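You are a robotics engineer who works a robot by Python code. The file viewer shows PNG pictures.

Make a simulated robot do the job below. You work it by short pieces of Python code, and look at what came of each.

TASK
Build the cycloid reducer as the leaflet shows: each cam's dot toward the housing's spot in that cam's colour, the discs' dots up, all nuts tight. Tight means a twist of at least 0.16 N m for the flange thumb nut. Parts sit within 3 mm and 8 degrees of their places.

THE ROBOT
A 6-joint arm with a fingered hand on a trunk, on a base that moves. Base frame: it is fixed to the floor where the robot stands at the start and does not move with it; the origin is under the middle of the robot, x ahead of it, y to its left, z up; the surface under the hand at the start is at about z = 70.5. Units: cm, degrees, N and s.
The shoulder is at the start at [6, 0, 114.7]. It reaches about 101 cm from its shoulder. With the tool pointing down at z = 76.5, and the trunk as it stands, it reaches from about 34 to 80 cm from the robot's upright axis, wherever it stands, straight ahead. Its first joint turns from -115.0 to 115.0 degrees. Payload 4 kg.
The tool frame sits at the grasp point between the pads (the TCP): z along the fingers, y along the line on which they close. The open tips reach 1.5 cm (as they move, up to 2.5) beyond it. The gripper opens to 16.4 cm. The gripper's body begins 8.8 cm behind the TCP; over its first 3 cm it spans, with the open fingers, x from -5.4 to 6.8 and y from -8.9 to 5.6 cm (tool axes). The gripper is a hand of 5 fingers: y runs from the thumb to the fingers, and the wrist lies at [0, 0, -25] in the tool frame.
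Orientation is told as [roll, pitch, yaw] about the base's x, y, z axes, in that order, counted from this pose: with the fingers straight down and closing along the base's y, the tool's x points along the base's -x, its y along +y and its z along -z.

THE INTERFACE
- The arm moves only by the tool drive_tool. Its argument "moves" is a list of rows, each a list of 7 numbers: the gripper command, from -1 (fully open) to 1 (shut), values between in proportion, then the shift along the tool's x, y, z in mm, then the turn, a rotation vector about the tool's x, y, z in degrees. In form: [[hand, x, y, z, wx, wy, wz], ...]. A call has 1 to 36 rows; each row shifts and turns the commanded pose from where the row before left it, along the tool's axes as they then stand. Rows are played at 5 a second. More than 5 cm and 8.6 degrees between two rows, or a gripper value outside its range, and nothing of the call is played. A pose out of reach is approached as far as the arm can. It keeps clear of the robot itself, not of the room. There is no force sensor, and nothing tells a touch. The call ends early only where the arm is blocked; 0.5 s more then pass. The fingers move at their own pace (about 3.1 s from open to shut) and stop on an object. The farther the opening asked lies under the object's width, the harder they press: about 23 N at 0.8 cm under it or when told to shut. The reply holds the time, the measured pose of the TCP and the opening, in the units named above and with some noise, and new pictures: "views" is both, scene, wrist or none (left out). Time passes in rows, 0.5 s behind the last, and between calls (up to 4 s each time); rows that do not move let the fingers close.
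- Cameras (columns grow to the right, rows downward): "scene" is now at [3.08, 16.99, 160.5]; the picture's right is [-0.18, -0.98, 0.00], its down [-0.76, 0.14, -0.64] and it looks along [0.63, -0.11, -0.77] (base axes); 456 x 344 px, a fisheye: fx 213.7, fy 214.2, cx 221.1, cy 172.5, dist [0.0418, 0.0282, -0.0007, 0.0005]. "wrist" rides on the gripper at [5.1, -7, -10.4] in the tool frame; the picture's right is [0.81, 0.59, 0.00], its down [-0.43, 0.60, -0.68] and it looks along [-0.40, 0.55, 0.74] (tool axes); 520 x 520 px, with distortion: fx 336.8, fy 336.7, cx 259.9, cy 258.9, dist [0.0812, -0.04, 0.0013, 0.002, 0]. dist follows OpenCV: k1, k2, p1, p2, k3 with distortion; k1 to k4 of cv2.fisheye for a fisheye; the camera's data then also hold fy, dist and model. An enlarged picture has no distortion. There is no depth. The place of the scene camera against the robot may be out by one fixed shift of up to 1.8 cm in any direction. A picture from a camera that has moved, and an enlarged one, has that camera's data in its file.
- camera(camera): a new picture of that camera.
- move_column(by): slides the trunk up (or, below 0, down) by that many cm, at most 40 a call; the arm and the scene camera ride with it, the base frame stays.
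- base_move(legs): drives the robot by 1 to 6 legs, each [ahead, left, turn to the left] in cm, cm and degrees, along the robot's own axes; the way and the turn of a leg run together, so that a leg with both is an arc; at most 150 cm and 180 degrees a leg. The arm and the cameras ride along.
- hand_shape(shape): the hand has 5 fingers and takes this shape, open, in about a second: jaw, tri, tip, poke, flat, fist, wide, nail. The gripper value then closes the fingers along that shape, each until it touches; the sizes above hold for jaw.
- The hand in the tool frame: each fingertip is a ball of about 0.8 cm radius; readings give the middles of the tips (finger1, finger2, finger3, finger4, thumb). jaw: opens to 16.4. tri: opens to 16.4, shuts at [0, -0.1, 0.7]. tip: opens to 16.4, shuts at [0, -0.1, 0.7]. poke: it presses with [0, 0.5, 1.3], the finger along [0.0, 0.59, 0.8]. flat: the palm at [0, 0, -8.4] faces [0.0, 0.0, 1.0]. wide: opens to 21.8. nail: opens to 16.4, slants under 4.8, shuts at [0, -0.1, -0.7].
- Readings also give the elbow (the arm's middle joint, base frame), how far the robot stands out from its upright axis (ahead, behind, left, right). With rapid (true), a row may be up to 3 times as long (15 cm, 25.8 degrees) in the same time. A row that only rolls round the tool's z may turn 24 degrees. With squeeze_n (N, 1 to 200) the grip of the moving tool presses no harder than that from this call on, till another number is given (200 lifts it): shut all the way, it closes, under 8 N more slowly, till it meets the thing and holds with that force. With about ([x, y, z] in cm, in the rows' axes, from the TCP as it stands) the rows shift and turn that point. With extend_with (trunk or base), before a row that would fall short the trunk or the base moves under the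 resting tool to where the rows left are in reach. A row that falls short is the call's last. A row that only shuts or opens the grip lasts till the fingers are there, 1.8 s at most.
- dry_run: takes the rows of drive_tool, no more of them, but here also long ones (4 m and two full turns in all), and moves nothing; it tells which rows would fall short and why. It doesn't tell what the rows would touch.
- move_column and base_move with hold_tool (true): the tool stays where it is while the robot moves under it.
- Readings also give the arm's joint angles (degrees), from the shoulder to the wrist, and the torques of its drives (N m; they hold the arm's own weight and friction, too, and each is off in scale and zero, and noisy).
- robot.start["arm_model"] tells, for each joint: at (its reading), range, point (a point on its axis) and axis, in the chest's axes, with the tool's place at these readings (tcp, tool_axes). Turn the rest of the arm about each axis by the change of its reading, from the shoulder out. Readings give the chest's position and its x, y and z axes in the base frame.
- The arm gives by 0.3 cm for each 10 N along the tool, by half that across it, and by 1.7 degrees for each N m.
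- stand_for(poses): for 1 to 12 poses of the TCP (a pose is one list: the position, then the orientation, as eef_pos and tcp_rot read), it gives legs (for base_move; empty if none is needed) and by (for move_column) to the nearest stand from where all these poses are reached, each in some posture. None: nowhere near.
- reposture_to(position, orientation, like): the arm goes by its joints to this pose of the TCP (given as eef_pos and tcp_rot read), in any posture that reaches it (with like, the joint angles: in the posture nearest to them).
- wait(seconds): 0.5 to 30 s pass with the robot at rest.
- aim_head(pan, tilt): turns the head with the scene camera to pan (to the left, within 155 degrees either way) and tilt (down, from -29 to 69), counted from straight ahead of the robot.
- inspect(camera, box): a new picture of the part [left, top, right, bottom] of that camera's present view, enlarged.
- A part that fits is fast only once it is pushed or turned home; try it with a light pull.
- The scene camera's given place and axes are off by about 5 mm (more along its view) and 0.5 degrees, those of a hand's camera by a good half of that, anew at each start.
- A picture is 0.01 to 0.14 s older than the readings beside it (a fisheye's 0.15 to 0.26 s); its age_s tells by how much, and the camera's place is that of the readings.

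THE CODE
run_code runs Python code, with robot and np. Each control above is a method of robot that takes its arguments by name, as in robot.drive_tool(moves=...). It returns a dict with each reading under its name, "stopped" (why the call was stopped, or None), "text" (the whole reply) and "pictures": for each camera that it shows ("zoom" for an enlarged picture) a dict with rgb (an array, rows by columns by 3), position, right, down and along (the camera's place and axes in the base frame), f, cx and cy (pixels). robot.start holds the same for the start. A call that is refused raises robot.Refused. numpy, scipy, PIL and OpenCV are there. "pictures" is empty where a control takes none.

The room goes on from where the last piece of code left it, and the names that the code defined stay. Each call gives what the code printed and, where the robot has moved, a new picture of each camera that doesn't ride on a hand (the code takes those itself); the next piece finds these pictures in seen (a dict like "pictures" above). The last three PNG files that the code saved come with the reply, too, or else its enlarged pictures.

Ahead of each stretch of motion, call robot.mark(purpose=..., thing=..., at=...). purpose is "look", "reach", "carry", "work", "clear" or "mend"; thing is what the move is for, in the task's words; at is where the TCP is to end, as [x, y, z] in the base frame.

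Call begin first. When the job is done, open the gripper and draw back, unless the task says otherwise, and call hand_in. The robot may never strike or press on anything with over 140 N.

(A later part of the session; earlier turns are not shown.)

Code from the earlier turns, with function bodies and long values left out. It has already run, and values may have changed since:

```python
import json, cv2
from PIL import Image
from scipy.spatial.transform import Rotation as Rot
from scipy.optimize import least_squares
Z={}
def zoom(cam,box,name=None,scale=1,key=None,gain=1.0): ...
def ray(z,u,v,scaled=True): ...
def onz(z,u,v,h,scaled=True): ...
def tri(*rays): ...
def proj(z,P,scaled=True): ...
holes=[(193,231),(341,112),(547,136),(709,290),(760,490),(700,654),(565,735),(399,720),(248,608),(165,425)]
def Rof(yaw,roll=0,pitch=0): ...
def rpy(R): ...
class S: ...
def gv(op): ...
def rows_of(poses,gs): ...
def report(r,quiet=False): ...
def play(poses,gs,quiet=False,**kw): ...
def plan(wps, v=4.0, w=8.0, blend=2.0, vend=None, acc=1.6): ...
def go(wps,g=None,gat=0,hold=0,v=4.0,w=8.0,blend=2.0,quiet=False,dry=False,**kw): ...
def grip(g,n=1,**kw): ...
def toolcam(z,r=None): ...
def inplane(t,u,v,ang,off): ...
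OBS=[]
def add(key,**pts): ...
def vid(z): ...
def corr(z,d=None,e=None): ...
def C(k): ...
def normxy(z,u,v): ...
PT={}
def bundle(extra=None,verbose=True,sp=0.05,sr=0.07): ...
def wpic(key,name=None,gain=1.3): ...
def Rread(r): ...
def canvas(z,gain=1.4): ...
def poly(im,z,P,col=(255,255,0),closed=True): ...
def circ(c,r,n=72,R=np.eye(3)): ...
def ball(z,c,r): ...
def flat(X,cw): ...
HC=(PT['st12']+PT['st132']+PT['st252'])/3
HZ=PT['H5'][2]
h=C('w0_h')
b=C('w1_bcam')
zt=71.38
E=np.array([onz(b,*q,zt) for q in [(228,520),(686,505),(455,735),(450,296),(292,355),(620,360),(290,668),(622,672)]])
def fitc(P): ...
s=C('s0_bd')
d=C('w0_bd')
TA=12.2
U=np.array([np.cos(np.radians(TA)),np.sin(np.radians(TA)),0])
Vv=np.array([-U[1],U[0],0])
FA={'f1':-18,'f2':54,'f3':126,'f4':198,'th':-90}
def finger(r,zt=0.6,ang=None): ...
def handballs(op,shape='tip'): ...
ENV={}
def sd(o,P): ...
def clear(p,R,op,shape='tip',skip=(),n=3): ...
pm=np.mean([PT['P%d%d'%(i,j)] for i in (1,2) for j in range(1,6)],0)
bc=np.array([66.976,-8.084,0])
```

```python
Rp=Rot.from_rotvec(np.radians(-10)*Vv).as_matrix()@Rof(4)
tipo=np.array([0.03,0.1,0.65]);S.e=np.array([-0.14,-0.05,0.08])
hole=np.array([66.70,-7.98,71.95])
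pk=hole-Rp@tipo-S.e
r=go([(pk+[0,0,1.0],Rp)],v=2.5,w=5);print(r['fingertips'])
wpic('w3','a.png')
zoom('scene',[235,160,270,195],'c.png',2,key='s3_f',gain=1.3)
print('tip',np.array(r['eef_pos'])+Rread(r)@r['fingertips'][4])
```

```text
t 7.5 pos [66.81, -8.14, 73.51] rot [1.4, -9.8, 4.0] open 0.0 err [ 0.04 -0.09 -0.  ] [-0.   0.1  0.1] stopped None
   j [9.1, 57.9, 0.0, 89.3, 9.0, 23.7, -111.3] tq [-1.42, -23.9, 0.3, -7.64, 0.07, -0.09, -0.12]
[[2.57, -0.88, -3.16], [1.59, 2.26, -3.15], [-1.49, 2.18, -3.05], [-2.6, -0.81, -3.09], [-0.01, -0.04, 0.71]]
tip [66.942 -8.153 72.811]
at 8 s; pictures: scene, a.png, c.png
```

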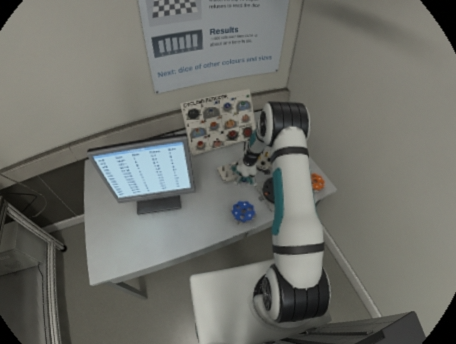

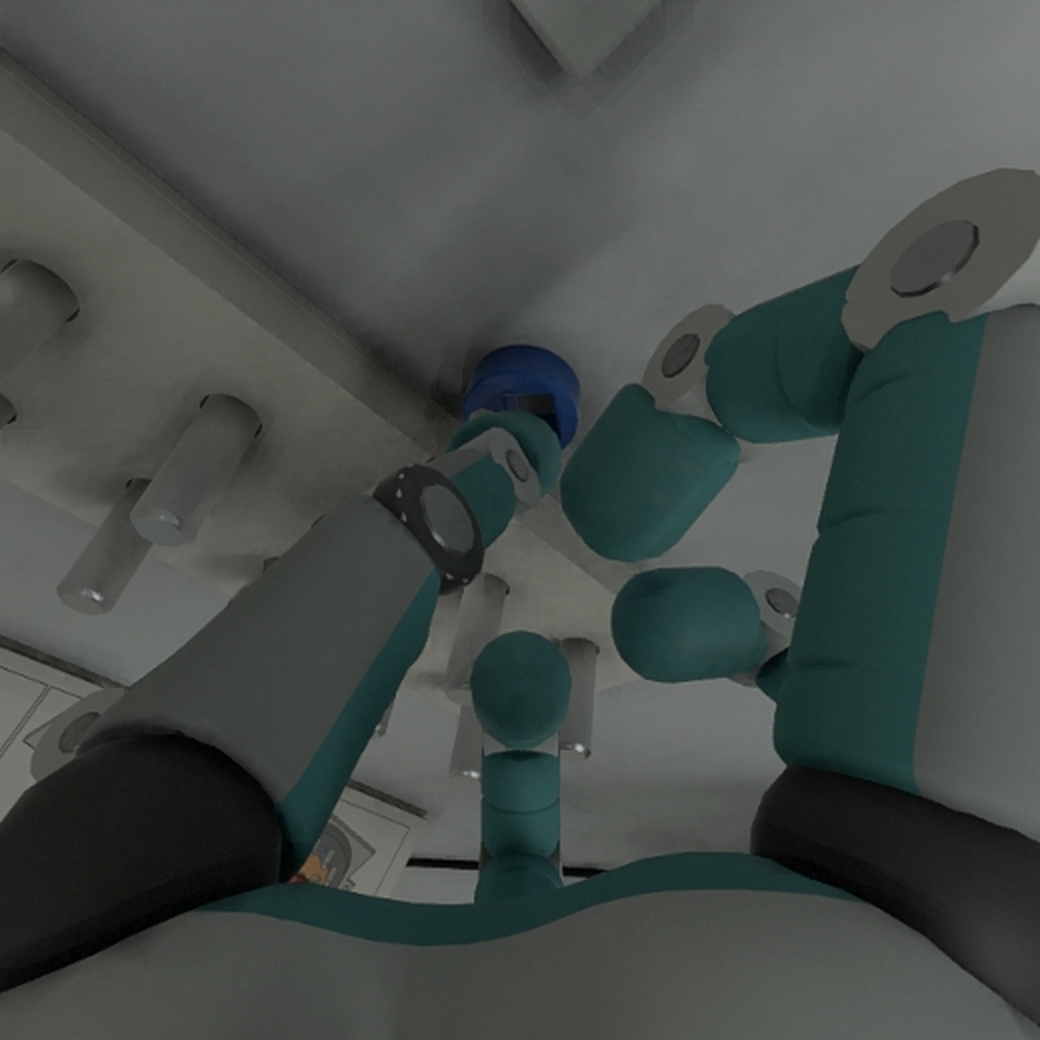

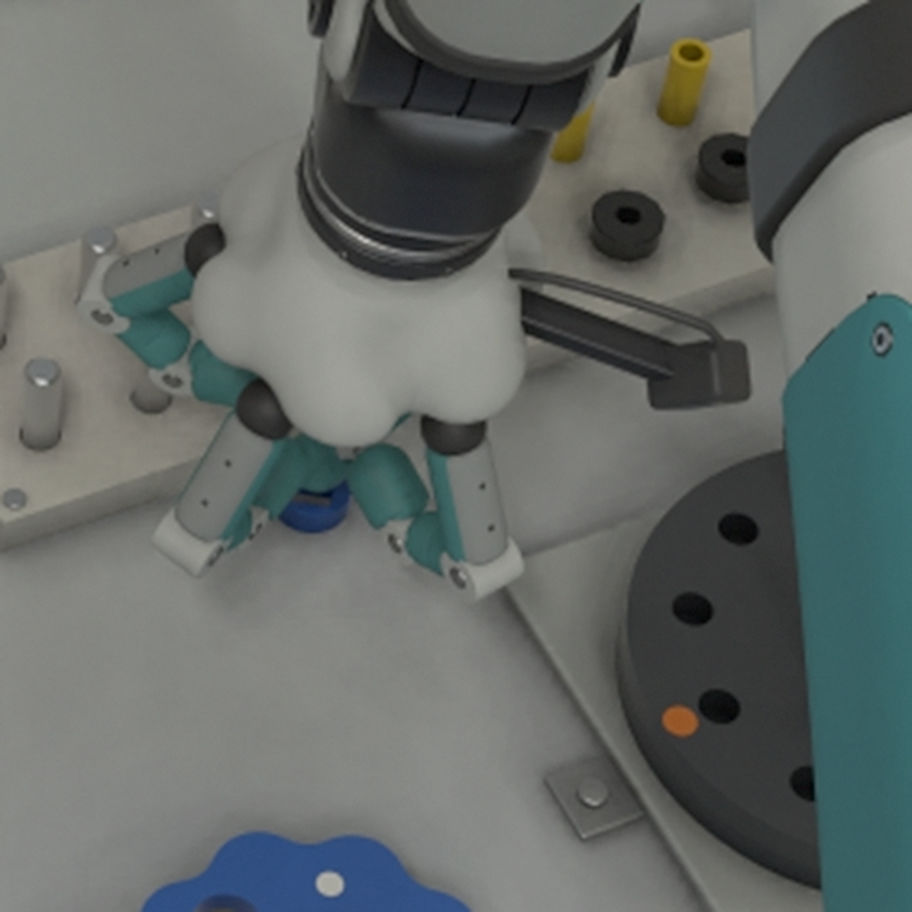

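```python
z=zoom('wrist',[215,160,305,250],None,1.8,key='w3_c');im=canvas(z,1.7);c=corr(z)
poly(im,c,circ([66.976,-8.084,71.38],1.29));poly(im,c,circ([66.976,-8.084,70.42],1.29));poly(im,c,[PT['bq%d'%i] for i in (1,2,3,4)])
poly(im,c,ball(c,[66.942,-8.153,72.811],0.8),(255,0,0))
Image.fromarray(im).save('a.png')
```

```text
at 8 s; pictures: a.png
```

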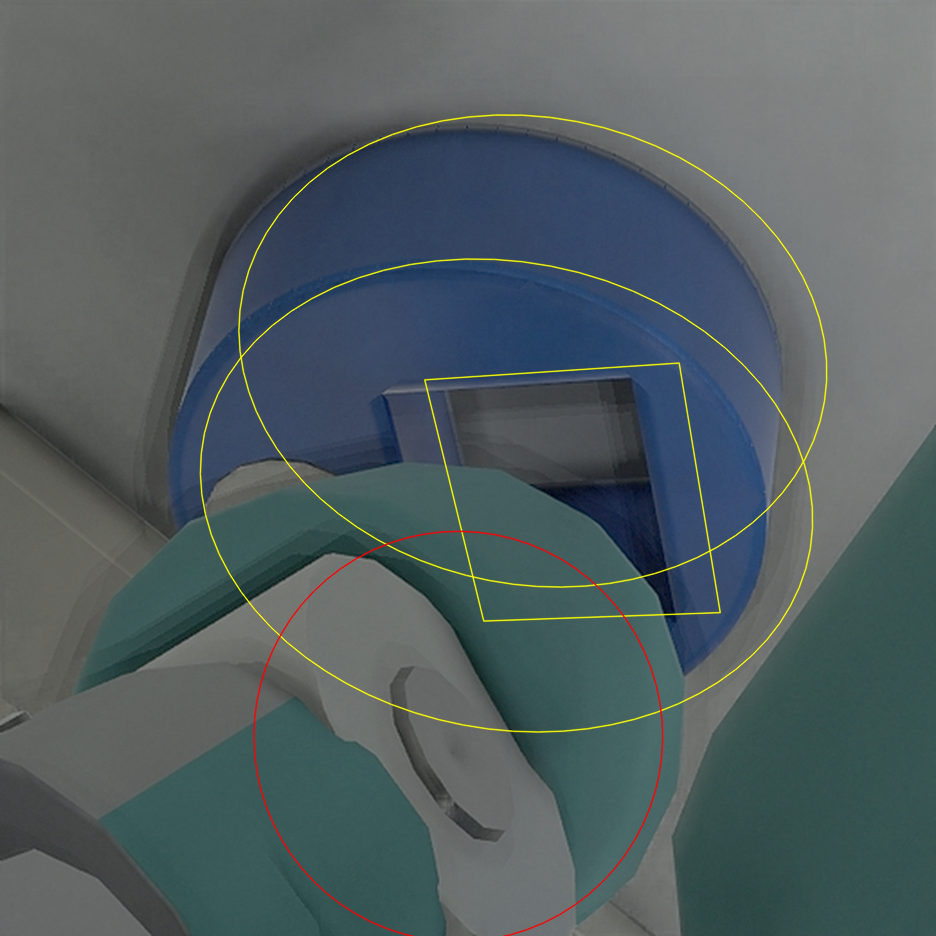

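```python
dv=-8*U+2.2*Vv
p1=S.p+[-0.1,0.08,-1.0]
robot.mark(purpose='work',thing='blue cam',at=list(p1+dv))
r=go([(p1,None,0.6),(p1+dv*0.2,None,0.8)],blend=0);print(r['fingertips'])
wpic('w4')
z=zoom('wrist',[190,150,330,290],'a.png',1.8,gain=1.6)
```

```text
t 8.8 pos [65.0, -7.78, 72.68] rot [1.4, -9.8, 4.0] open 0.0 err [-0.01  0.1   0.17] [-0.   0.1  0.1] stopped None
   j [9.1, 57.1, 0.0, 93.0, 10.3, 20.8, -112.6] tq [-1.5, -22.93, 0.38, -7.15, -0.04, -0.14, -0.07]
[[2.57, -0.88, -3.16], [1.59, 2.26, -3.15], [-1.49, 2.18, -3.05], [-2.6, -0.81, -3.09], [-0.01, 0.06, 0.59]]
at 9 s; pictures: scene, a.png
```

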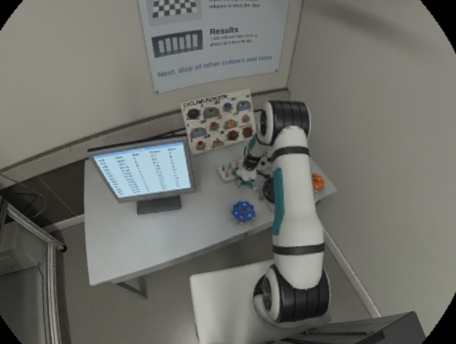

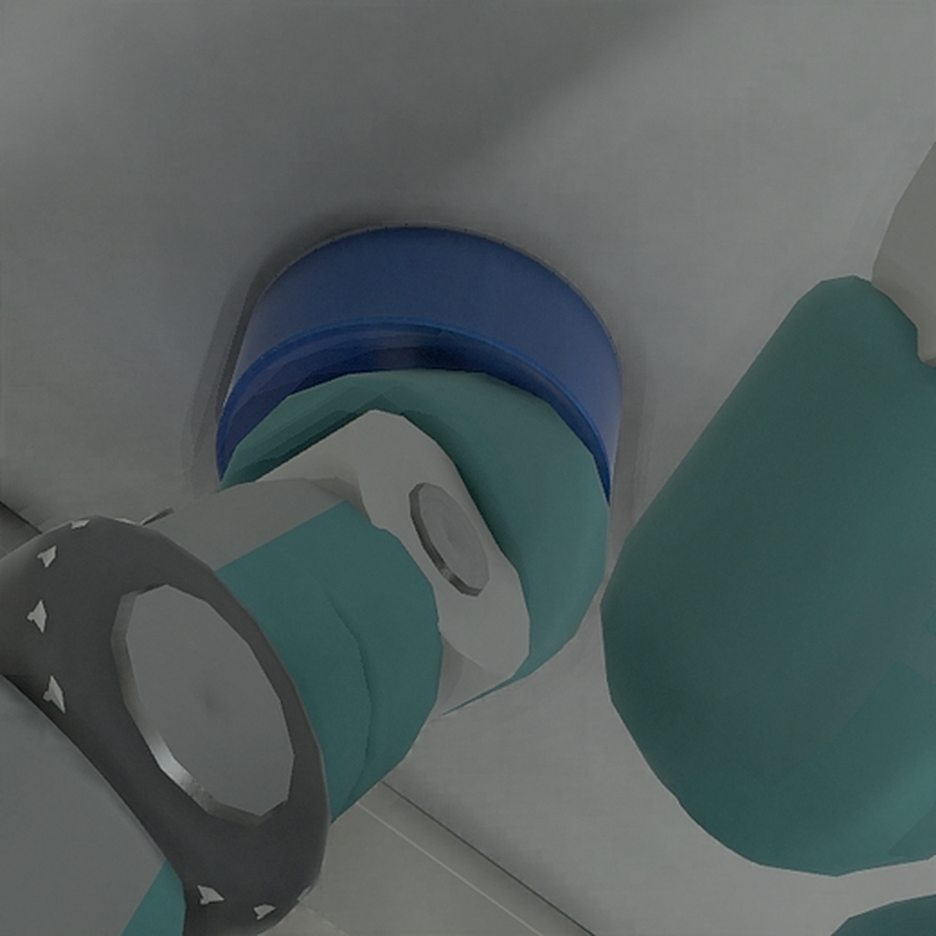

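```python
r=go([(p1+dv,None,1.6)],blend=0,quiet=True)
cc=bc+dv
robot.mark(purpose='reach',thing='blue cam',at=[cc[0],cc[1],71.9])
# fast pure roll is not needed: turn while rising
r=go([(S.p+[0,0,1.5],None,1.2),(np.r_[cc[:2],82.0],Rof(-60),2),(np.r_[cc[:2],81.0],Rof(-144),2)],w=8.3,blend=1.0)
r=robot.hand_shape(shape='tip');report(r);S.g=-1
wpic('w5','a.png')
```

```text
t 16.2 pos [58.5, -7.52, 81.18] rot [-0.1, 0.0, -143.8] open 0.0 err [-0.19  0.1   0.18] [0.1 0.1 0.2] stopped None
   j [8.3, 43.6, 0.0, 102.3, 0.2, 34.2, 45.4] tq [-0.91, -21.85, 0.17, -7.12, 0.04, 0.11, -0.12]
t 17.1 pos [58.49, -7.52, 81.17] rot [-0.1, 0.0, -143.8] open 15.81 err [-0.2   0.1   0.17] [0.1 0.1 0.2] stopped None
   j [8.3, 43.6, 0.0, 102.3, 0.2, 34.2, 45.4] tq [-1.29, -21.8, 0.08, -7.35, 0.04, 0.06, -0.07]
at 17 s; pictures: scene, a.png
```

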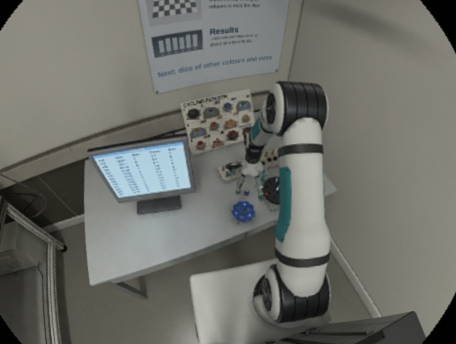

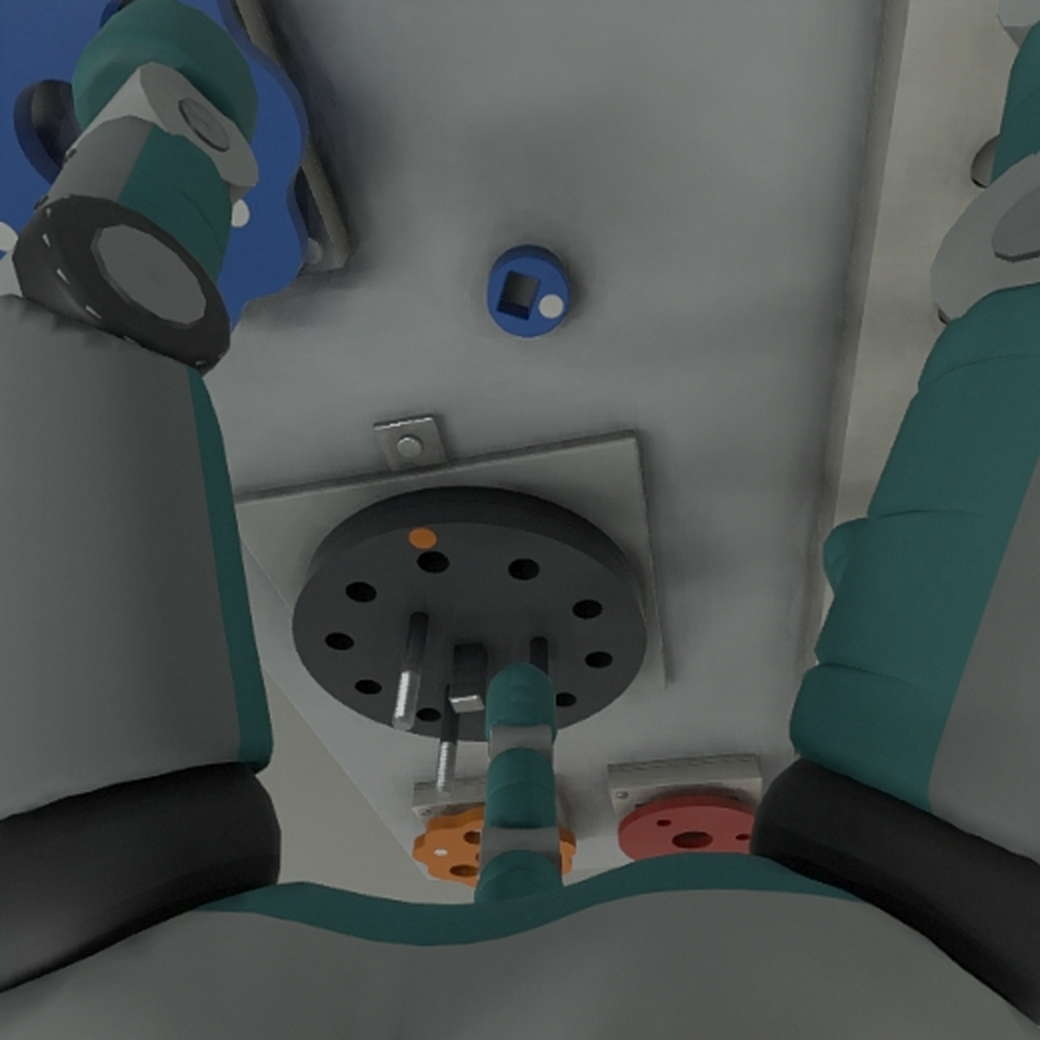

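```python
zoom('wrist',[222,103,307,188],'a.png',1.8,key='w5_c',gain=1.5)
zoom('wrist',[140,200,340,400],'b.png',2,key='w5_h',gain=1.6)
zoom('wrist',[185,295,275,385],'c.png',1.8,key='w5_s',gain=1.8)
```

```text
at 17 s; pictures: a.png, b.png, c.png
```

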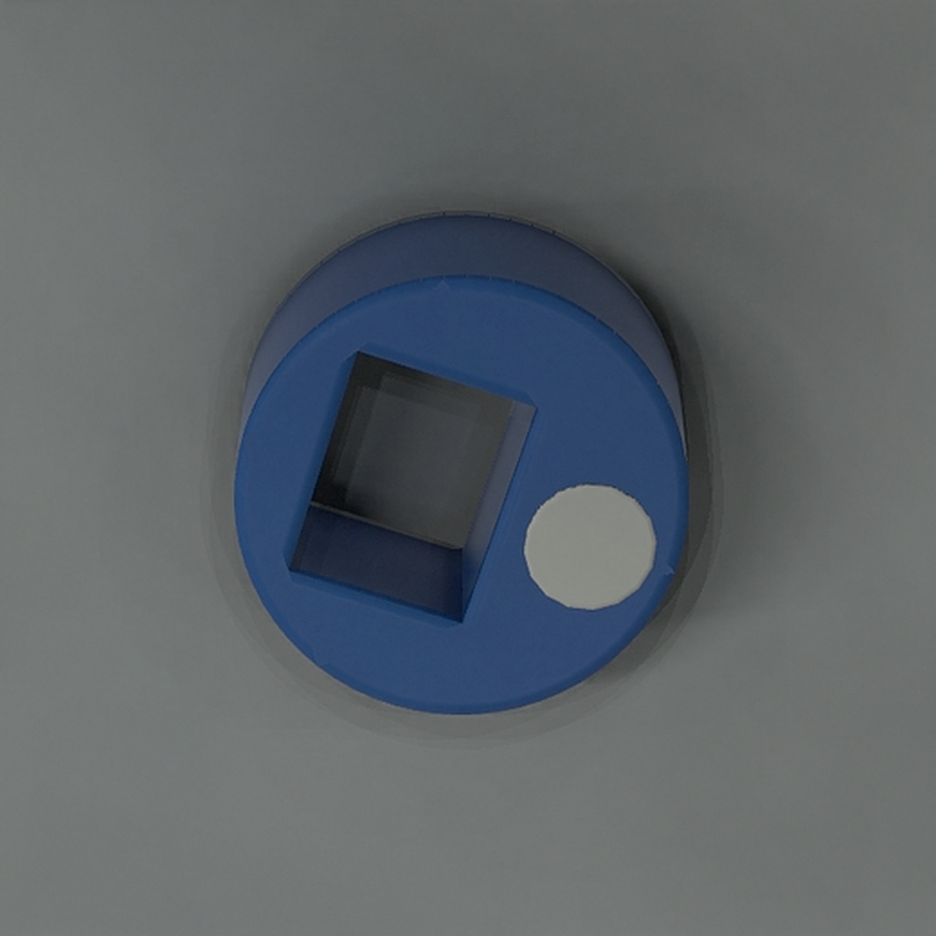

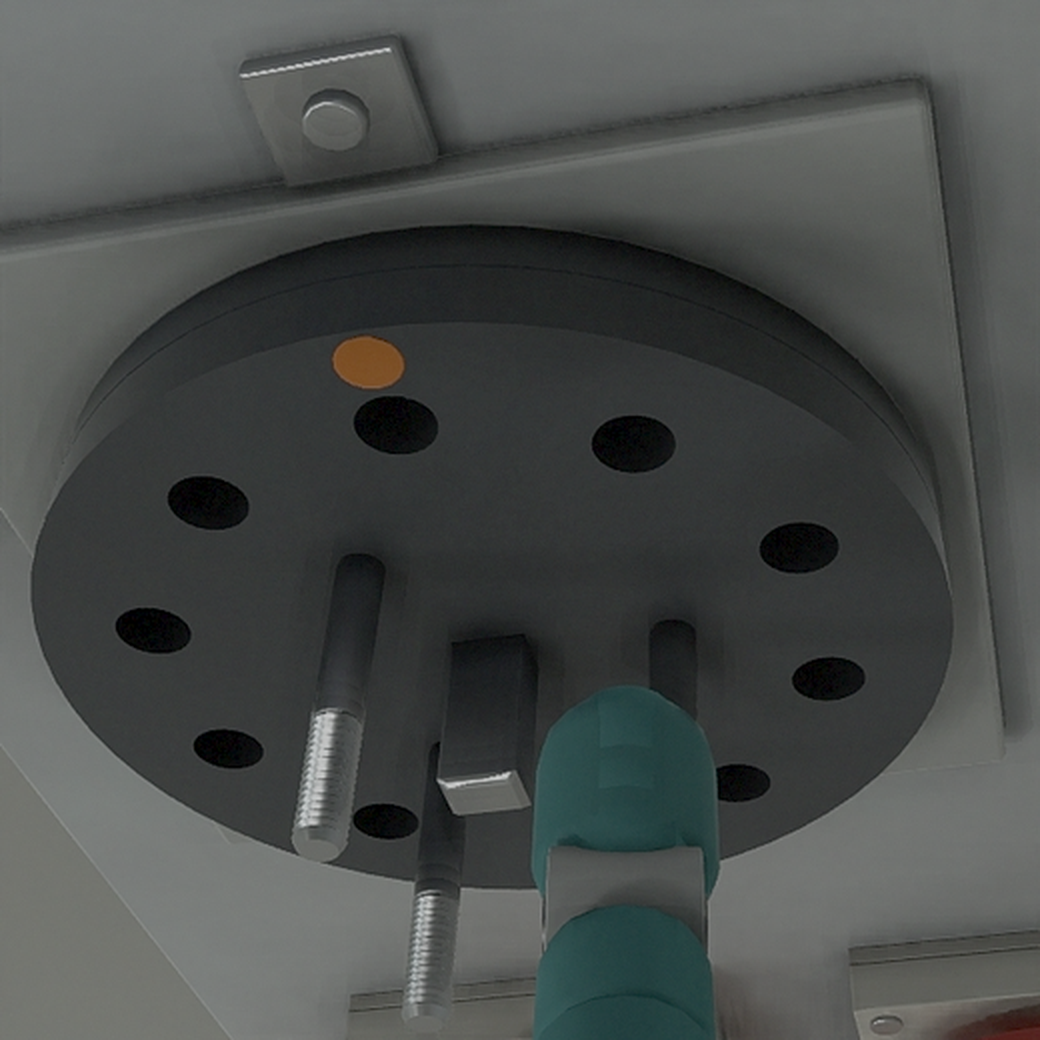

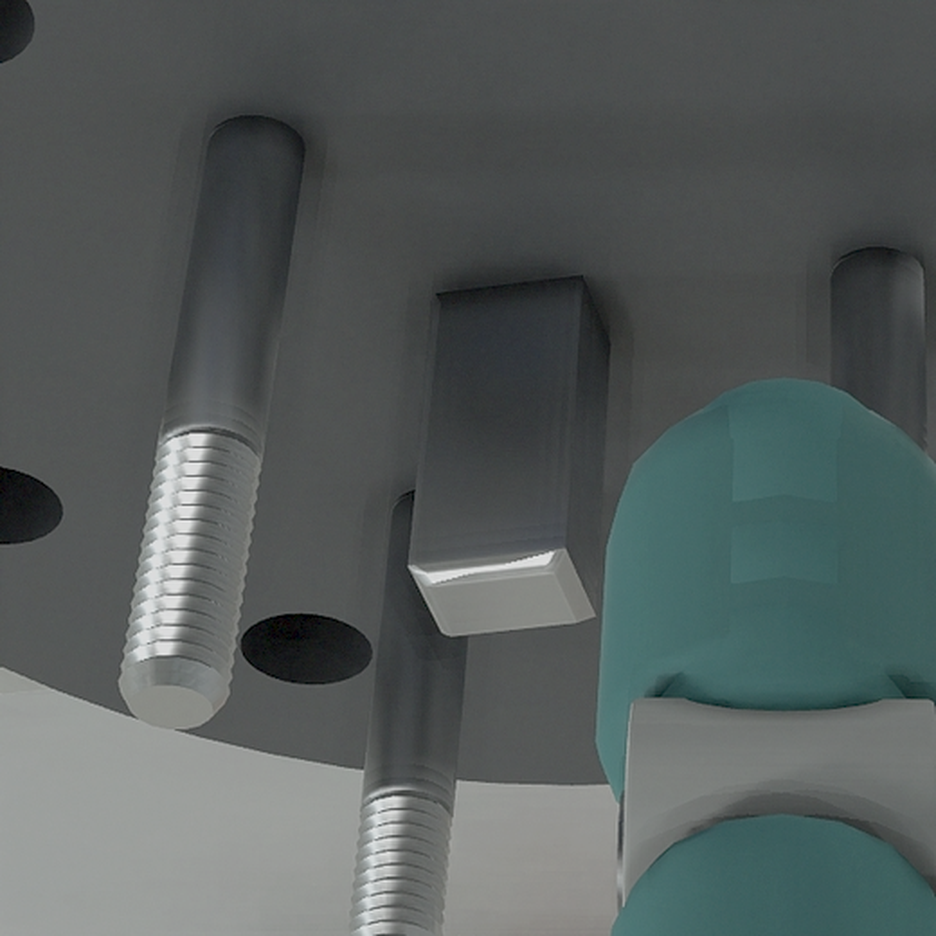

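```python
add('w0_shaft',sh_mm=(396,457),sh_mp=(497,544),sh_pp=(415,666),sh_pm=(312,582),shb_mp=(553,447),st252=(136,250),st132=(739,748))
OBS[:]=[o for o in OBS if not(o[0]=='w0_h' and o[1] in('st252','st132'))]
add('w5_s',sh_mp=(408,567),sh_pp=(565,548),sh_pm=(596,617),shb_mp=(438,294),st132=(175,707),H9=(307,649))
add('w5_h',ospot=(369,362),H5=(396,425),H4=(633,444),H3=(799,548),H2=(828,679),H6=(208,503),H7=(153,630),H8=(229,749),st252=(424,1024),tab=(334,126),pc=(922,95))
bundle(flat,sp=0.08,verbose=['sh_mp','sh_pp','sh_pm','shb_mp','st12','st132','st252','P13','H5','pc','bq1','bdot'])
HZ=PT['H5'][2]
h=C('w0_h');P=np.array([onz(h,*q,HZ) for q in holes]);print('ring',fitc(P),np.degrees(np.arctan2(*(P-P.mean(0))[:,1::-1].T))%36)
s=C('w0_shaft');Q=np.array([onz(s,*q,PT['sh_mp'][2]) for q in [(396,457),(497,544),(415,666),(312,582)]]);print(Q.mean(0),[(np.linalg.norm(Q[i]-Q[i-1]).round(3),np.degrees(np.arctan2(*(Q[i]-Q[i-1])[1::-1])).round(1)) for i in range(4)])
c=C('w5_c')
for zt in (71.3,71.4,71.5):
    E=np.array([onz(c,*q,zt) for q in [(234,490),(690,495),(462,714),(460,275),(300,340),(625,340),(300,650),(625,650)]]);cf=fitc(E)
    Q=np.array([onz(c,*q,zt) for q in [(358,351),(536,408),(462,622),(288,569)]]);dt=onz(c,591,547,zt)
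    print(zt,cf,Q.mean(0),[(np.linalg.norm(Q[i]-Q[i-1]).round(3),np.degrees(np.arctan2(*(Q[i]-Q[i-1])[1::-1])).round(1)) for i in range(4)],np.degrees(np.arctan2(*(dt-Q.mean(0))[1::-1])))
```

```text
wrist [ 0.131 -0.089 -0.165  0.019 -0.271 -0.076] +- [0.04  0.108 0.13  0.119 0.131 0.173]
scene [ 1.281  0.745  1.981 -0.324  0.428  0.397] rms 0.44 bad []
H5 [ 55.18 -17.77  73.34] [0.07 0.07 0.19]
P13 [71.69 -7.88 75.25] [0.09 0.08 0.2 ]
bdot [67.68 -8.77 71.44] [0.08 0.08 0.22]
bq1 [66.92 -9.16 71.36] [0.08 0.08 0.23]
pc [ 62.78 -13.41  70.96] [0.06 0.07 0.2 ]
sh_mp [ 55.64 -23.06  76.02] [0.07 0.08 0.18]
sh_pm [ 57.1  -23.75  76.02] [0.07 0.08 0.18]
sh_pp [ 56.9  -22.77  76.01] [0.07 0.08 0.18]
shb_mp [ 55.66 -23.04  73.37] [0.07 0.08 0.19]
st12 [ 59.33 -22.74  78.39] [0.08 0.08 0.18]
st132 [ 54.33 -21.13  78.39] [0.07 0.07 0.18]
st252 [ 55.41 -26.33  78.4 ] [0.08 0.08 0.18]
ring (array([ 56.37 , -23.407]), np.float64(5.7673550827560875)) [30.102 30.117 30.138 30.065 30.042 29.982 30.097 30.138 30.098 30.01 ]
[ 56.362 -23.4    76.016] [(np.float64(1.298), np.float64(-168.1)), (np.float64(0.974), np.float64(100.7)), (np.float64(1.285), np.float64(12.8)), (np.float64(0.993), np.float64(-78.5))]
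71.3 (array([58.798, -7.984]), np.float64(1.3008730574607148)) [58.506 -7.902 71.3  ] [(np.float64(1.344), np.float64(71.9)), (np.float64(1.04), np.float64(-17.9)), (np.float64(1.342), np.float64(-107.5)), (np.float64(1.055), np.float64(162.2))] -18.09971173793051
71.4 (array([58.798, -7.938]), np.float64(1.2944477688860814)) [58.508 -7.857 71.4  ] [(np.float64(1.337), np.float64(71.9)), (np.float64(1.035), np.float64(-17.9)), (np.float64(1.335), np.float64(-107.5)), (np.float64(1.049), np.float64(162.2))] -18.099711737930285
71.5 (array([58.798, -7.893]), np.float64(1.2880224803144822)) [58.509 -7.811 71.5  ] [(np.float64(1.331), np.float64(71.9)), (np.float64(1.03), np.float64(-17.9)), (np.float64(1.328), np.float64(-107.5)), (np.float64(1.044), np.float64(162.2))] -18.09971173793044
at 17 s; pictures: none, as the robot has not moved
```

```python
HC=np.array([56.365,-23.40,HZ]);A0=-77.9
ENV['housing']=('cyl',HC.copy(),7.75,HZ);ENV['plate']=('box',HC.copy(),(8.5,8.5),71.0)
for n in ('st12','st132','st252'):ENV[n]=('cyl',PT[n].copy(),0.4,78.4)
def err(): return np.array(S.last['eef_pos'])-S.p
print(clear([58.8,-7.85,71.87],Rof(-140),3.8))
tg=np.array([58.8,-7.85,73.6])-err()
r=go([(tg,Rof(-140),0.7)],g=gv(3.8));print(r['fingertips'])
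wpic('w6')
z=zoom('wrist',[170,130,350,310],'a.png',1.8,key='w6_c',gain=1.6)
```

```text
[(1.15, 'tray', 'f1'), (1.49, 'bdisc', 'th'), (2.04, 'plate', 'f3')]
t 19.8 pos [58.86, -7.98, 73.56] rot [0.0, -0.4, -139.9] open 4.14 err [-0.14 -0.03  0.13] [-0.3  0.3  0.1] stopped None
   j [8.6, 53.8, 0.0, 97.9, -0.4, 28.5, 41.7] tq [-1.16, -23.3, 0.29, -6.27, 0.0, 0.04, -0.13]
[[10.85, -3.44, -0.72], [1.46, 2.15, 0.61], [-1.53, 2.07, 0.62], [-11.2, -3.68, -1.02], [-0.02, -3.05, 0.57]]
at 20 s; pictures: scene, a.png
```

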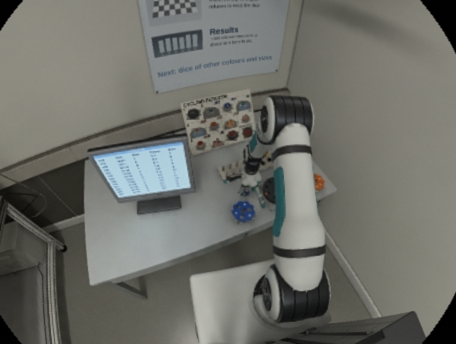

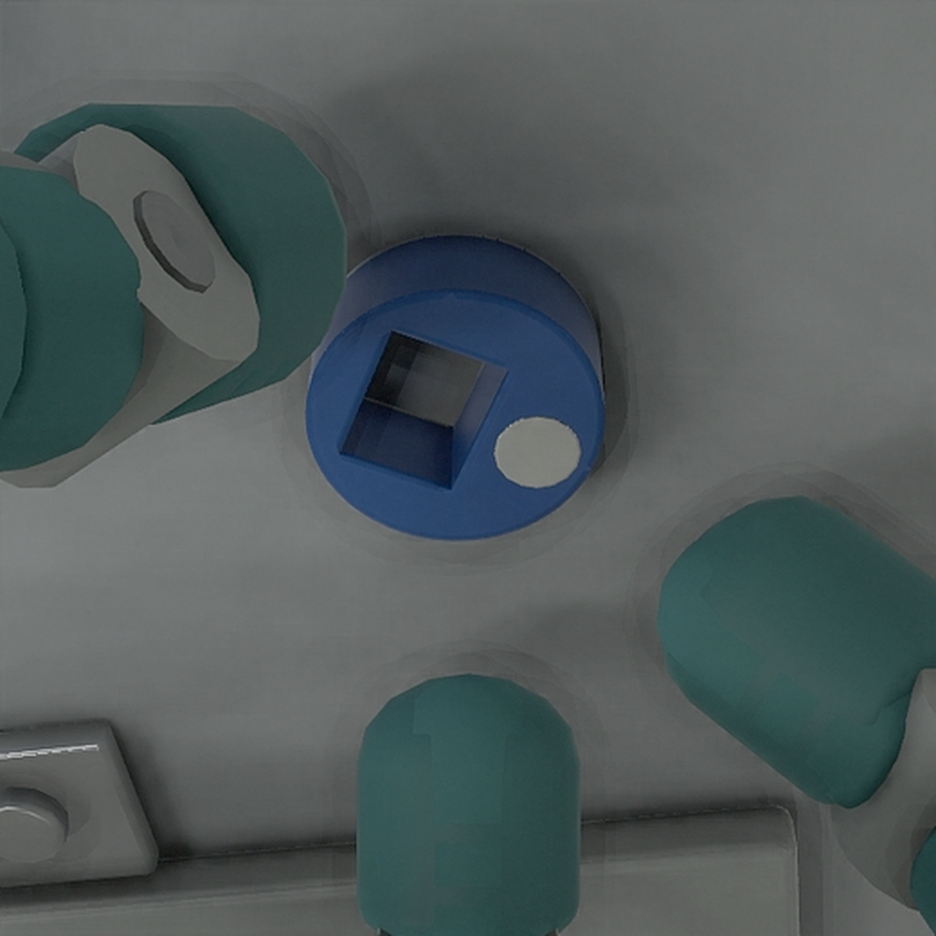

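```python
from scipy.ndimage import map_coordinates, gaussian_filter
def prep(z):
    if 'g' not in z:
        a=np.sqrt(z['rgb'].astype(float)/255)*255;z['g']=gaussian_filter(a,(0.8,0.8,0))
        r,g,b=[z['rgb'][...,i].astype(float) for i in range(3)]
        teal=((g>1.45*r+2)&(b>1.3*r)&(g>0.93*b)&(b>0.8*g)&(g>12)).astype(np.uint8)
        z['teal']=cv2.dilate(cv2.morphologyEx(teal,cv2.MORPH_OPEN,np.ones((5,5),np.uint8)),np.ones((9,9),np.uint8))
    return z
def fit_edges(zs,model,x0,sig,search=(14,7,4,3),thr=1.2,name=None,gain=1.7,verbose=True,raw=False):
    # model(x,cam)-> list of open polylines (N x 3). zs: one picture or a list
    if isinstance(zs,dict):zs=[zs]
    cams=[z if raw else corr(prep(z)) for z in zs];[prep(c) for c in cams];x=np.array(x0,float);x0=x.copy();sig=np.array(sig,float)
    def pts(x,c):
        L=model(x,c);uv=[proj(c,P,False) for P in L];t=np.concatenate([np.gradient(u,axis=0) for u in uv]);t/=np.linalg.norm(t,axis=1)[:,None]+1e-9
        return np.concatenate(uv),np.stack([-t[:,1],t[:,0]],1)
    for sr in search:
        D=[]
        for c in cams:
            uv,n=pts(x,c);s=np.arange(-sr-1,sr+1.01,0.5);Q=uv[:,None]+s[None,:,None]*n[:,None];tt=np.stack([n[:,1],-n[:,0]],1)
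            pr=sum(np.stack([map_coordinates(c['g'][...,k],[Q[...,1]+o*tt[:,1:2],Q[...,0]+o*tt[:,:1]],order=1,mode='nearest') for k in range(3)],-1) for o in(-1.5,0,1.5))/3
            gr=np.linalg.norm(pr[:,2:]-pr[:,:-2],axis=-1);s=s[1:-1];gw=gr*np.exp(-0.5*(s/(1.2*sr))**2);i=np.clip(gw.argmax(1),1,len(s)-2);k=np.arange(len(i))
            a,b,cc=gr[k,i-1],gr[k,i],gr[k,i+1];den=a-2*b+cc;off=s[i]+0.5*np.clip(np.where(den<-1e-9,0.5*(a-cc)/np.minimum(den,-1e-9),0),-1,1)
            E=uv+off[:,None]*n;H,W=c['teal'].shape;ins=(E[:,0]>2)&(E[:,0]<W-3)&(E[:,1]>2)&(E[:,1]<H-3)
            ok=ins&(b>thr)&(b>=a)&(b>=cc);ok[ok]&=c['teal'][E[ok,1].astype(int),E[ok,0].astype(int)]==0
            D.append((E,n,ok))
        def f(x): return np.concatenate([((pts(x,c)[0]-E)*n).sum(1)[ok] for c,(E,n,ok) in zip(cams,D)]+[(x-x0)/sig])
        so=least_squares(f,x,loss='cauchy',f_scale=max(0.7,sr/5),x_scale=np.minimum(sig,1));x=so.x
    res=f(x)[:-len(x)]
    if verbose:print('fit',x.round(3),'n',len(res),'of',sum(len(d[2]) for d in D),'inl',int((np.abs(res)<1).sum()),'med',np.median(np.abs(res)).round(2))
    if name:
        ims=[]
        for c,(E,n,ok) in zip(cams,D):
            im=canvas(c,gain)
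            for P in model(x,c):poly(im,c,P,(255,255,0),False)
            for e in E[ok]:cv2.circle(im,tuple(np.round((e+.5)*c.get('scale',1)-.5).astype(int).tolist()),1,(255,0,0),-1)
            ims.append(im)
        hmin=min(i.shape[0] for i in ims);Image.fromarray(np.concatenate([i[:hmin] for i in ims],1)).save(name)
    return x
def dirv(a): return np.array([np.cos(np.radians(a)),np.sin(np.radians(a)),0])
def arc(c,r,a0,a1,n=40): return np.array(c)+r*np.array([dirv(a) for a in np.linspace(a0,a1,n)])
def line(a,b,n=12,m=0.08): return np.array(a)+np.linspace(m,1-m,n)[:,None]*(np.array(b)-np.array(a))
def toward(c,p): d=c['position']-np.array(p);return np.degrees(np.arctan2(d[1],d[0]))
def tiltR(a,b): return Rot.from_rotvec(np.radians([a,b,0])).as_matrix()
def cam_model(x,c,A=None):
    # x: top centre xyz, dot angle, tilt x, tilt y
    A=toward(c,x[:3]) if A is None else A;e=dirv(x[3]);f=dirv(x[3]+90);h=-0.3*e
    q=[h+0.52*a*e+0.67*b*f for a,b in((1,1),(-1,1),(-1,-1),(1,-1))]
    L=[arc([0,0,0],1.3,0,360,70),arc([0,0,-1.0],1.3,A-70,A+70,30)]+[line(q[i-1],q[i]) for i in range(4)]+[arc(0.76*e+[0,0,0.02],0.37,0,360,24)]
    T=tiltR(x[4],x[5]);return [P@T.T+x[:3] for P in L]
def mk(model,z,p):
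    A=toward(corr(z),p);return lambda x,c:model(x,c,A)
x=fit_edges(Z['w5_c'],mk(cam_model,Z['w5_c'],[58.8,-7.9,71.4]),[58.8,-7.94,71.4,-18,0,0],[1,1,1,10,.05,.05],name='a.png')
x=fit_edges(Z['w6_c'],mk(cam_model,Z['w6_c'],[58.8,-7.9,71.4]),[58.8,-7.94,71.4,-18,0,0],[1,1,1,10,.05,.05],name='b.png')
```

```text
fit [ 58.791  -8.021  71.223 -17.137  -1.256   0.002] n 159 of 172 inl 133 med 0.38
fit [ 58.791  -7.968  71.178 -17.164  -0.009   0.001] n 149 of 172 inl 110 med 0.46
at 20 s; pictures: a.png, b.png
```

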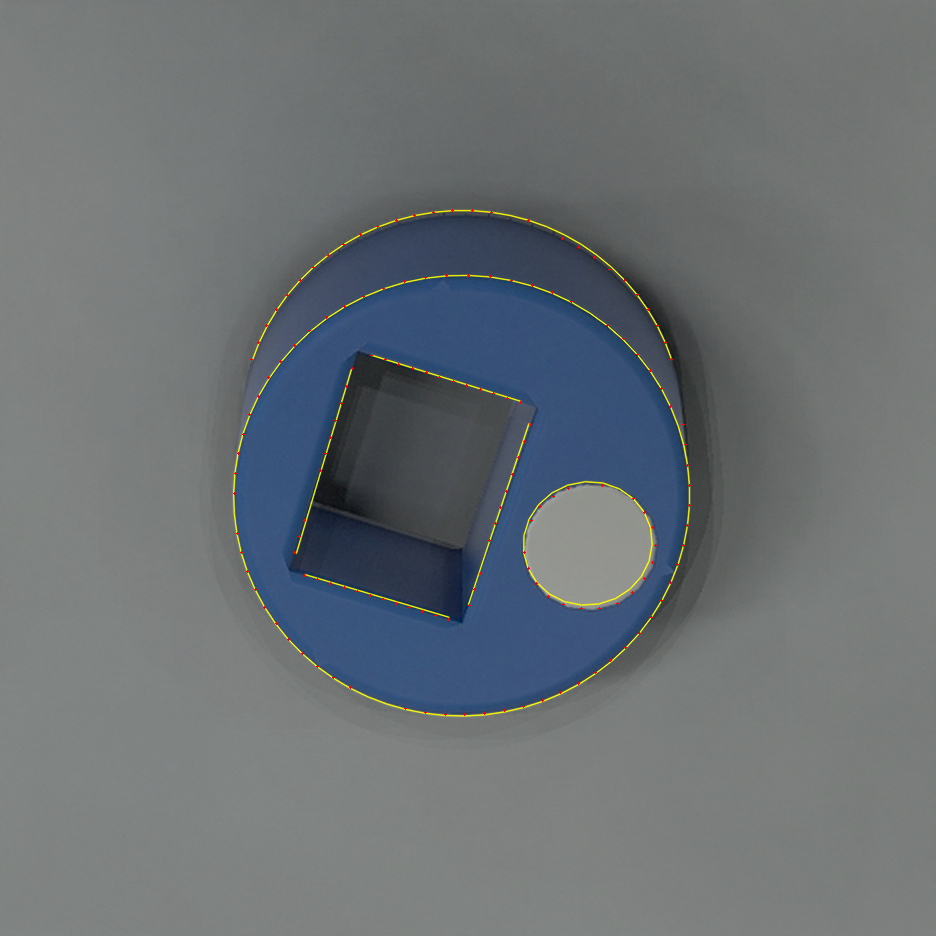

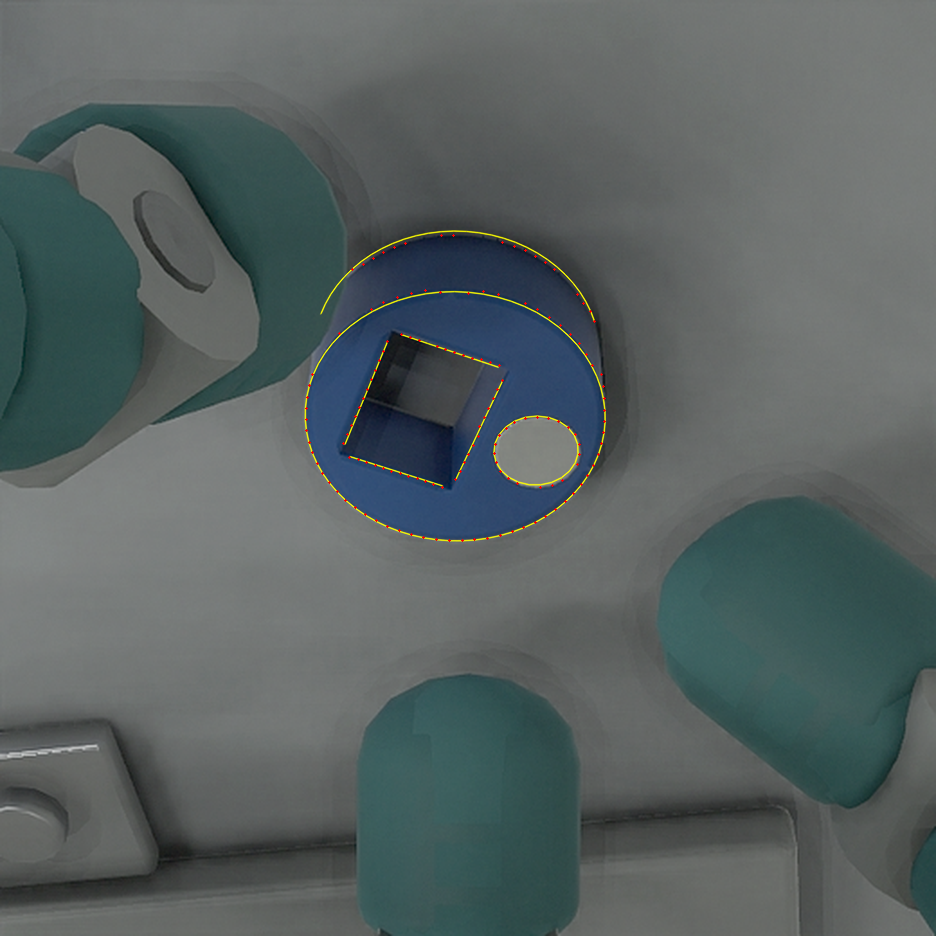

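```python
CD=dict(r=1.3,h=0.95,e=0.3,a=0.52,b=0.67,d=0.76,dr=0.37,dz=0.02)
def cam_model(x,c,A=None,D=None):
    D=D or CD;e=dirv(x[3]);f=dirv(x[3]+90);h=-D['e']*e
    q=[h+D['a']*a*e+D['b']*b*f for a,b in((1,1),(-1,1),(-1,-1),(1,-1))]
    L=[arc([0,0,0],D['r'],0,360,70),arc([0,0,-D['h']],D['r'],A-70,A+70,30)]+[line(q[i-1],q[i]) for i in range(4)]+[arc(D['d']*e+[0,0,D['dz']],D['dr'],0,360,24)]
    T=tiltR(x[4],x[5]);return [P@T.T+x[:3] for P in L]
out=[]
for k,p,a in (('w5_c',[58.8,-7.94],-17.5),('w6_c',[58.8,-7.8],-17.5),('w1_bcam',[66.95,-8.47],-22)):
    A=toward(C(k),p+[71.4]);ks=list(CD)
    x=fit_edges(Z[k],lambda x,c:cam_model([x[0],x[1],71.4,x[2],0,0],c,A,dict(zip(ks,x[3:]))),p+[a]+list(CD.values()),[1,1,10]+[0.1]*8);out.append(x[3:])
CD=dict(zip(ks,np.mean(out,0)));print(CD)
```

```text
fit [ 58.789  -7.94  -17.024   1.294   0.889   0.296   0.521   0.672   0.767   0.372   0.062] n 158 of 172 inl 148 med 0.33
fit [ 58.784  -7.801 -16.135   1.283   0.87    0.293   0.514   0.668   0.751   0.368   0.077] n 158 of 172 inl 152 med 0.27
fit [ 66.967  -8.475 -22.618   1.295   0.879   0.296   0.523   0.673   0.77    0.372   0.061] n 160 of 172 inl 144 med 0.33
{'r': np.float64(1.290604146957989), 'h': np.float64(0.8790565624777701), 'e': np.float64(0.29509530333329165), 'a': np.float64(0.5195141427791933), 'b': np.float64(0.670921453818654), 'd': np.float64(0.762690271984675), 'dr': np.float64(0.3706365324382508), 'dz': np.float64(0.06656034180174204)}
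at 20 s; pictures: none, as the robot has not moved
```

```python
CD=dict(r=1.29,h=0.89,e=0.297,a=0.52,b=0.671,d=0.763,dr=0.371,dz=0.06)
r=go([(S.p+[-0.07,0.02,71.82-73.56],None,0.7)]);print(r['fingertips'])
r=grip(1.0,n=2,squeeze_n=10);print(r['fingertips'])
wpic('w7')
z=zoom('wrist',[190,170,330,310],'a.png',1.8,key='w7_c',gain=1.6)
x=fit_edges(z,mk(cam_model,z,[58.8,-7.9,71.3]),[58.8,-7.9,71.3,-17,0,0],[1,1,1,10,5,5],search=(30,14,7,4,3),name='b.png')
```

```text
t 20.9 pos [59.01, -8.04, 72.08] rot [0.0, -0.3, -139.8] open 3.91 err [ 0.08 -0.11  0.39] [-0.2  0.2  0.2] stopped None
   j [8.6, 56.0, 0.0, 96.7, -0.3, 27.5, 41.6] tq [-0.38, -18.87, 0.15, -5.0, -0.02, 0.09, -0.16]
[[11.24, -3.54, -1.07], [1.46, 2.15, 0.61], [-1.64, 2.13, 0.67], [-11.32, -3.73, -1.13], [0.03, -2.6, 0.56]]
t 21.8 pos [59.01, -8.0, 72.16] rot [-0.2, -0.3, -139.7] open 1.84 err [ 0.08 -0.07  0.47] [-0.   0.4  0.3] stopped None
   j [8.6, 55.9, 0.0, 96.6, -0.1, 27.8, 41.3] tq [-0.74, -17.22, 0.16, -4.75, -0.05, -0.39, -0.1]
[[11.24, -3.54, -1.07], [1.11, 1.44, 0.67], [-1.16, 1.61, 0.84], [-11.32, -3.73, -1.13], [0.0, -2.02, 0.87]]
fit [ 59.061  -7.996  71.459 -16.925  -1.01    0.099] n 122 of 172 inl 107 med 0.33
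at 22 s; pictures: scene, a.png, b.png
```

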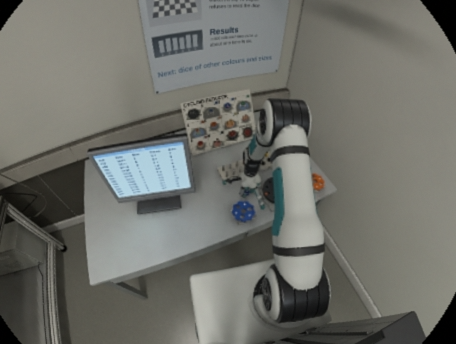

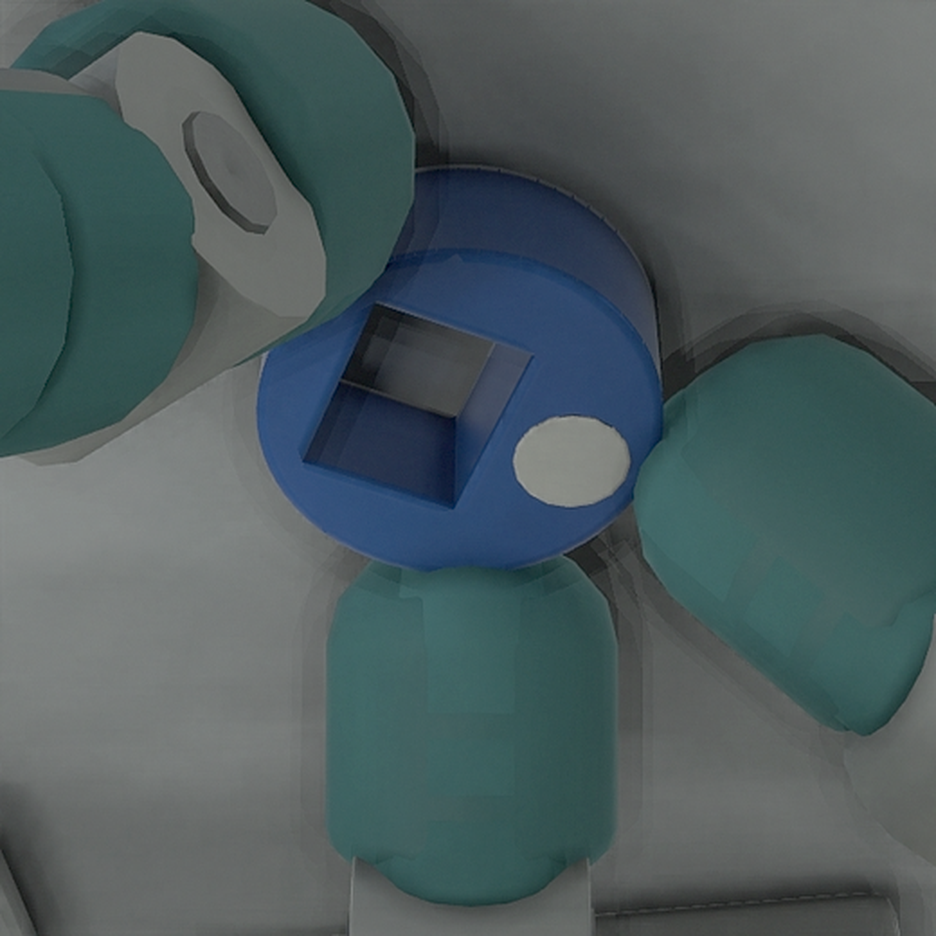

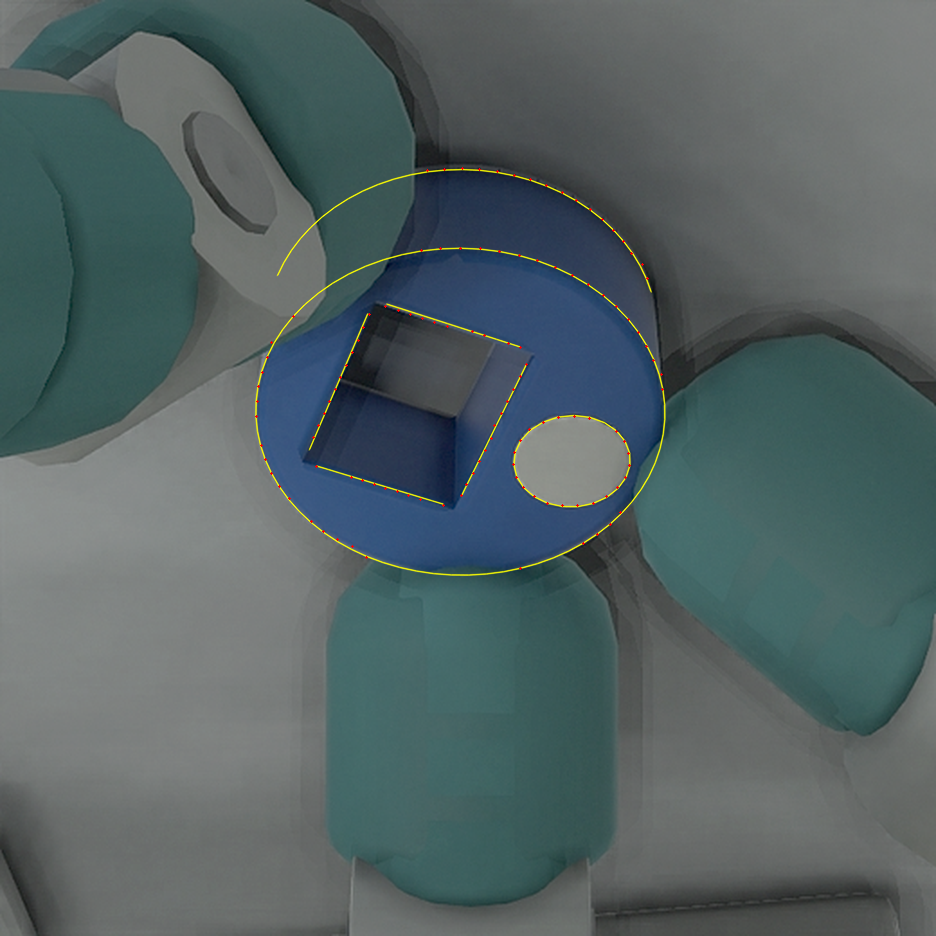

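```python
tg=HC+0.297*dirv(A0);tg[2]=80.6
robot.mark(purpose='carry',thing='blue cam',at=[tg[0],tg[1],74.9])
e0=np.array([-0.12,0.0,0.13])
r=go([(S.p+[0,0,2.0],None,0.8),(np.r_[S.p[:2]+[-0.3,-2],80.8],Rof(-160),3),(tg-e0,Rof(-200.8),3)],blend=1.5,hold=1);print(r['fingertips'])
wpic('w8','a.png')
z=zoom('wrist',[190,130,330,290],'b.png',1.8,key='w8_c',gain=1.6)
```

```text
t 25.2 pos [56.4, -23.61, 80.42] rot [0.0, -0.2, 159.6] open 2.03 err [-0.15  0.08 -0.05] [0.1 0.2 0.4] stopped None
   j [25.1, 47.2, 0.0, 96.3, -0.1, 36.6, 85.4] tq [-1.4, -22.19, 0.33, -7.94, -0.05, 0.11, -0.05]
[[9.0, -2.94, 0.47], [1.06, 1.4, 0.63], [-1.12, 1.57, 0.73], [-8.87, -2.92, 0.45], [0.02, -1.95, 0.68]]
at 25 s; pictures: scene, a.png, b.png
```

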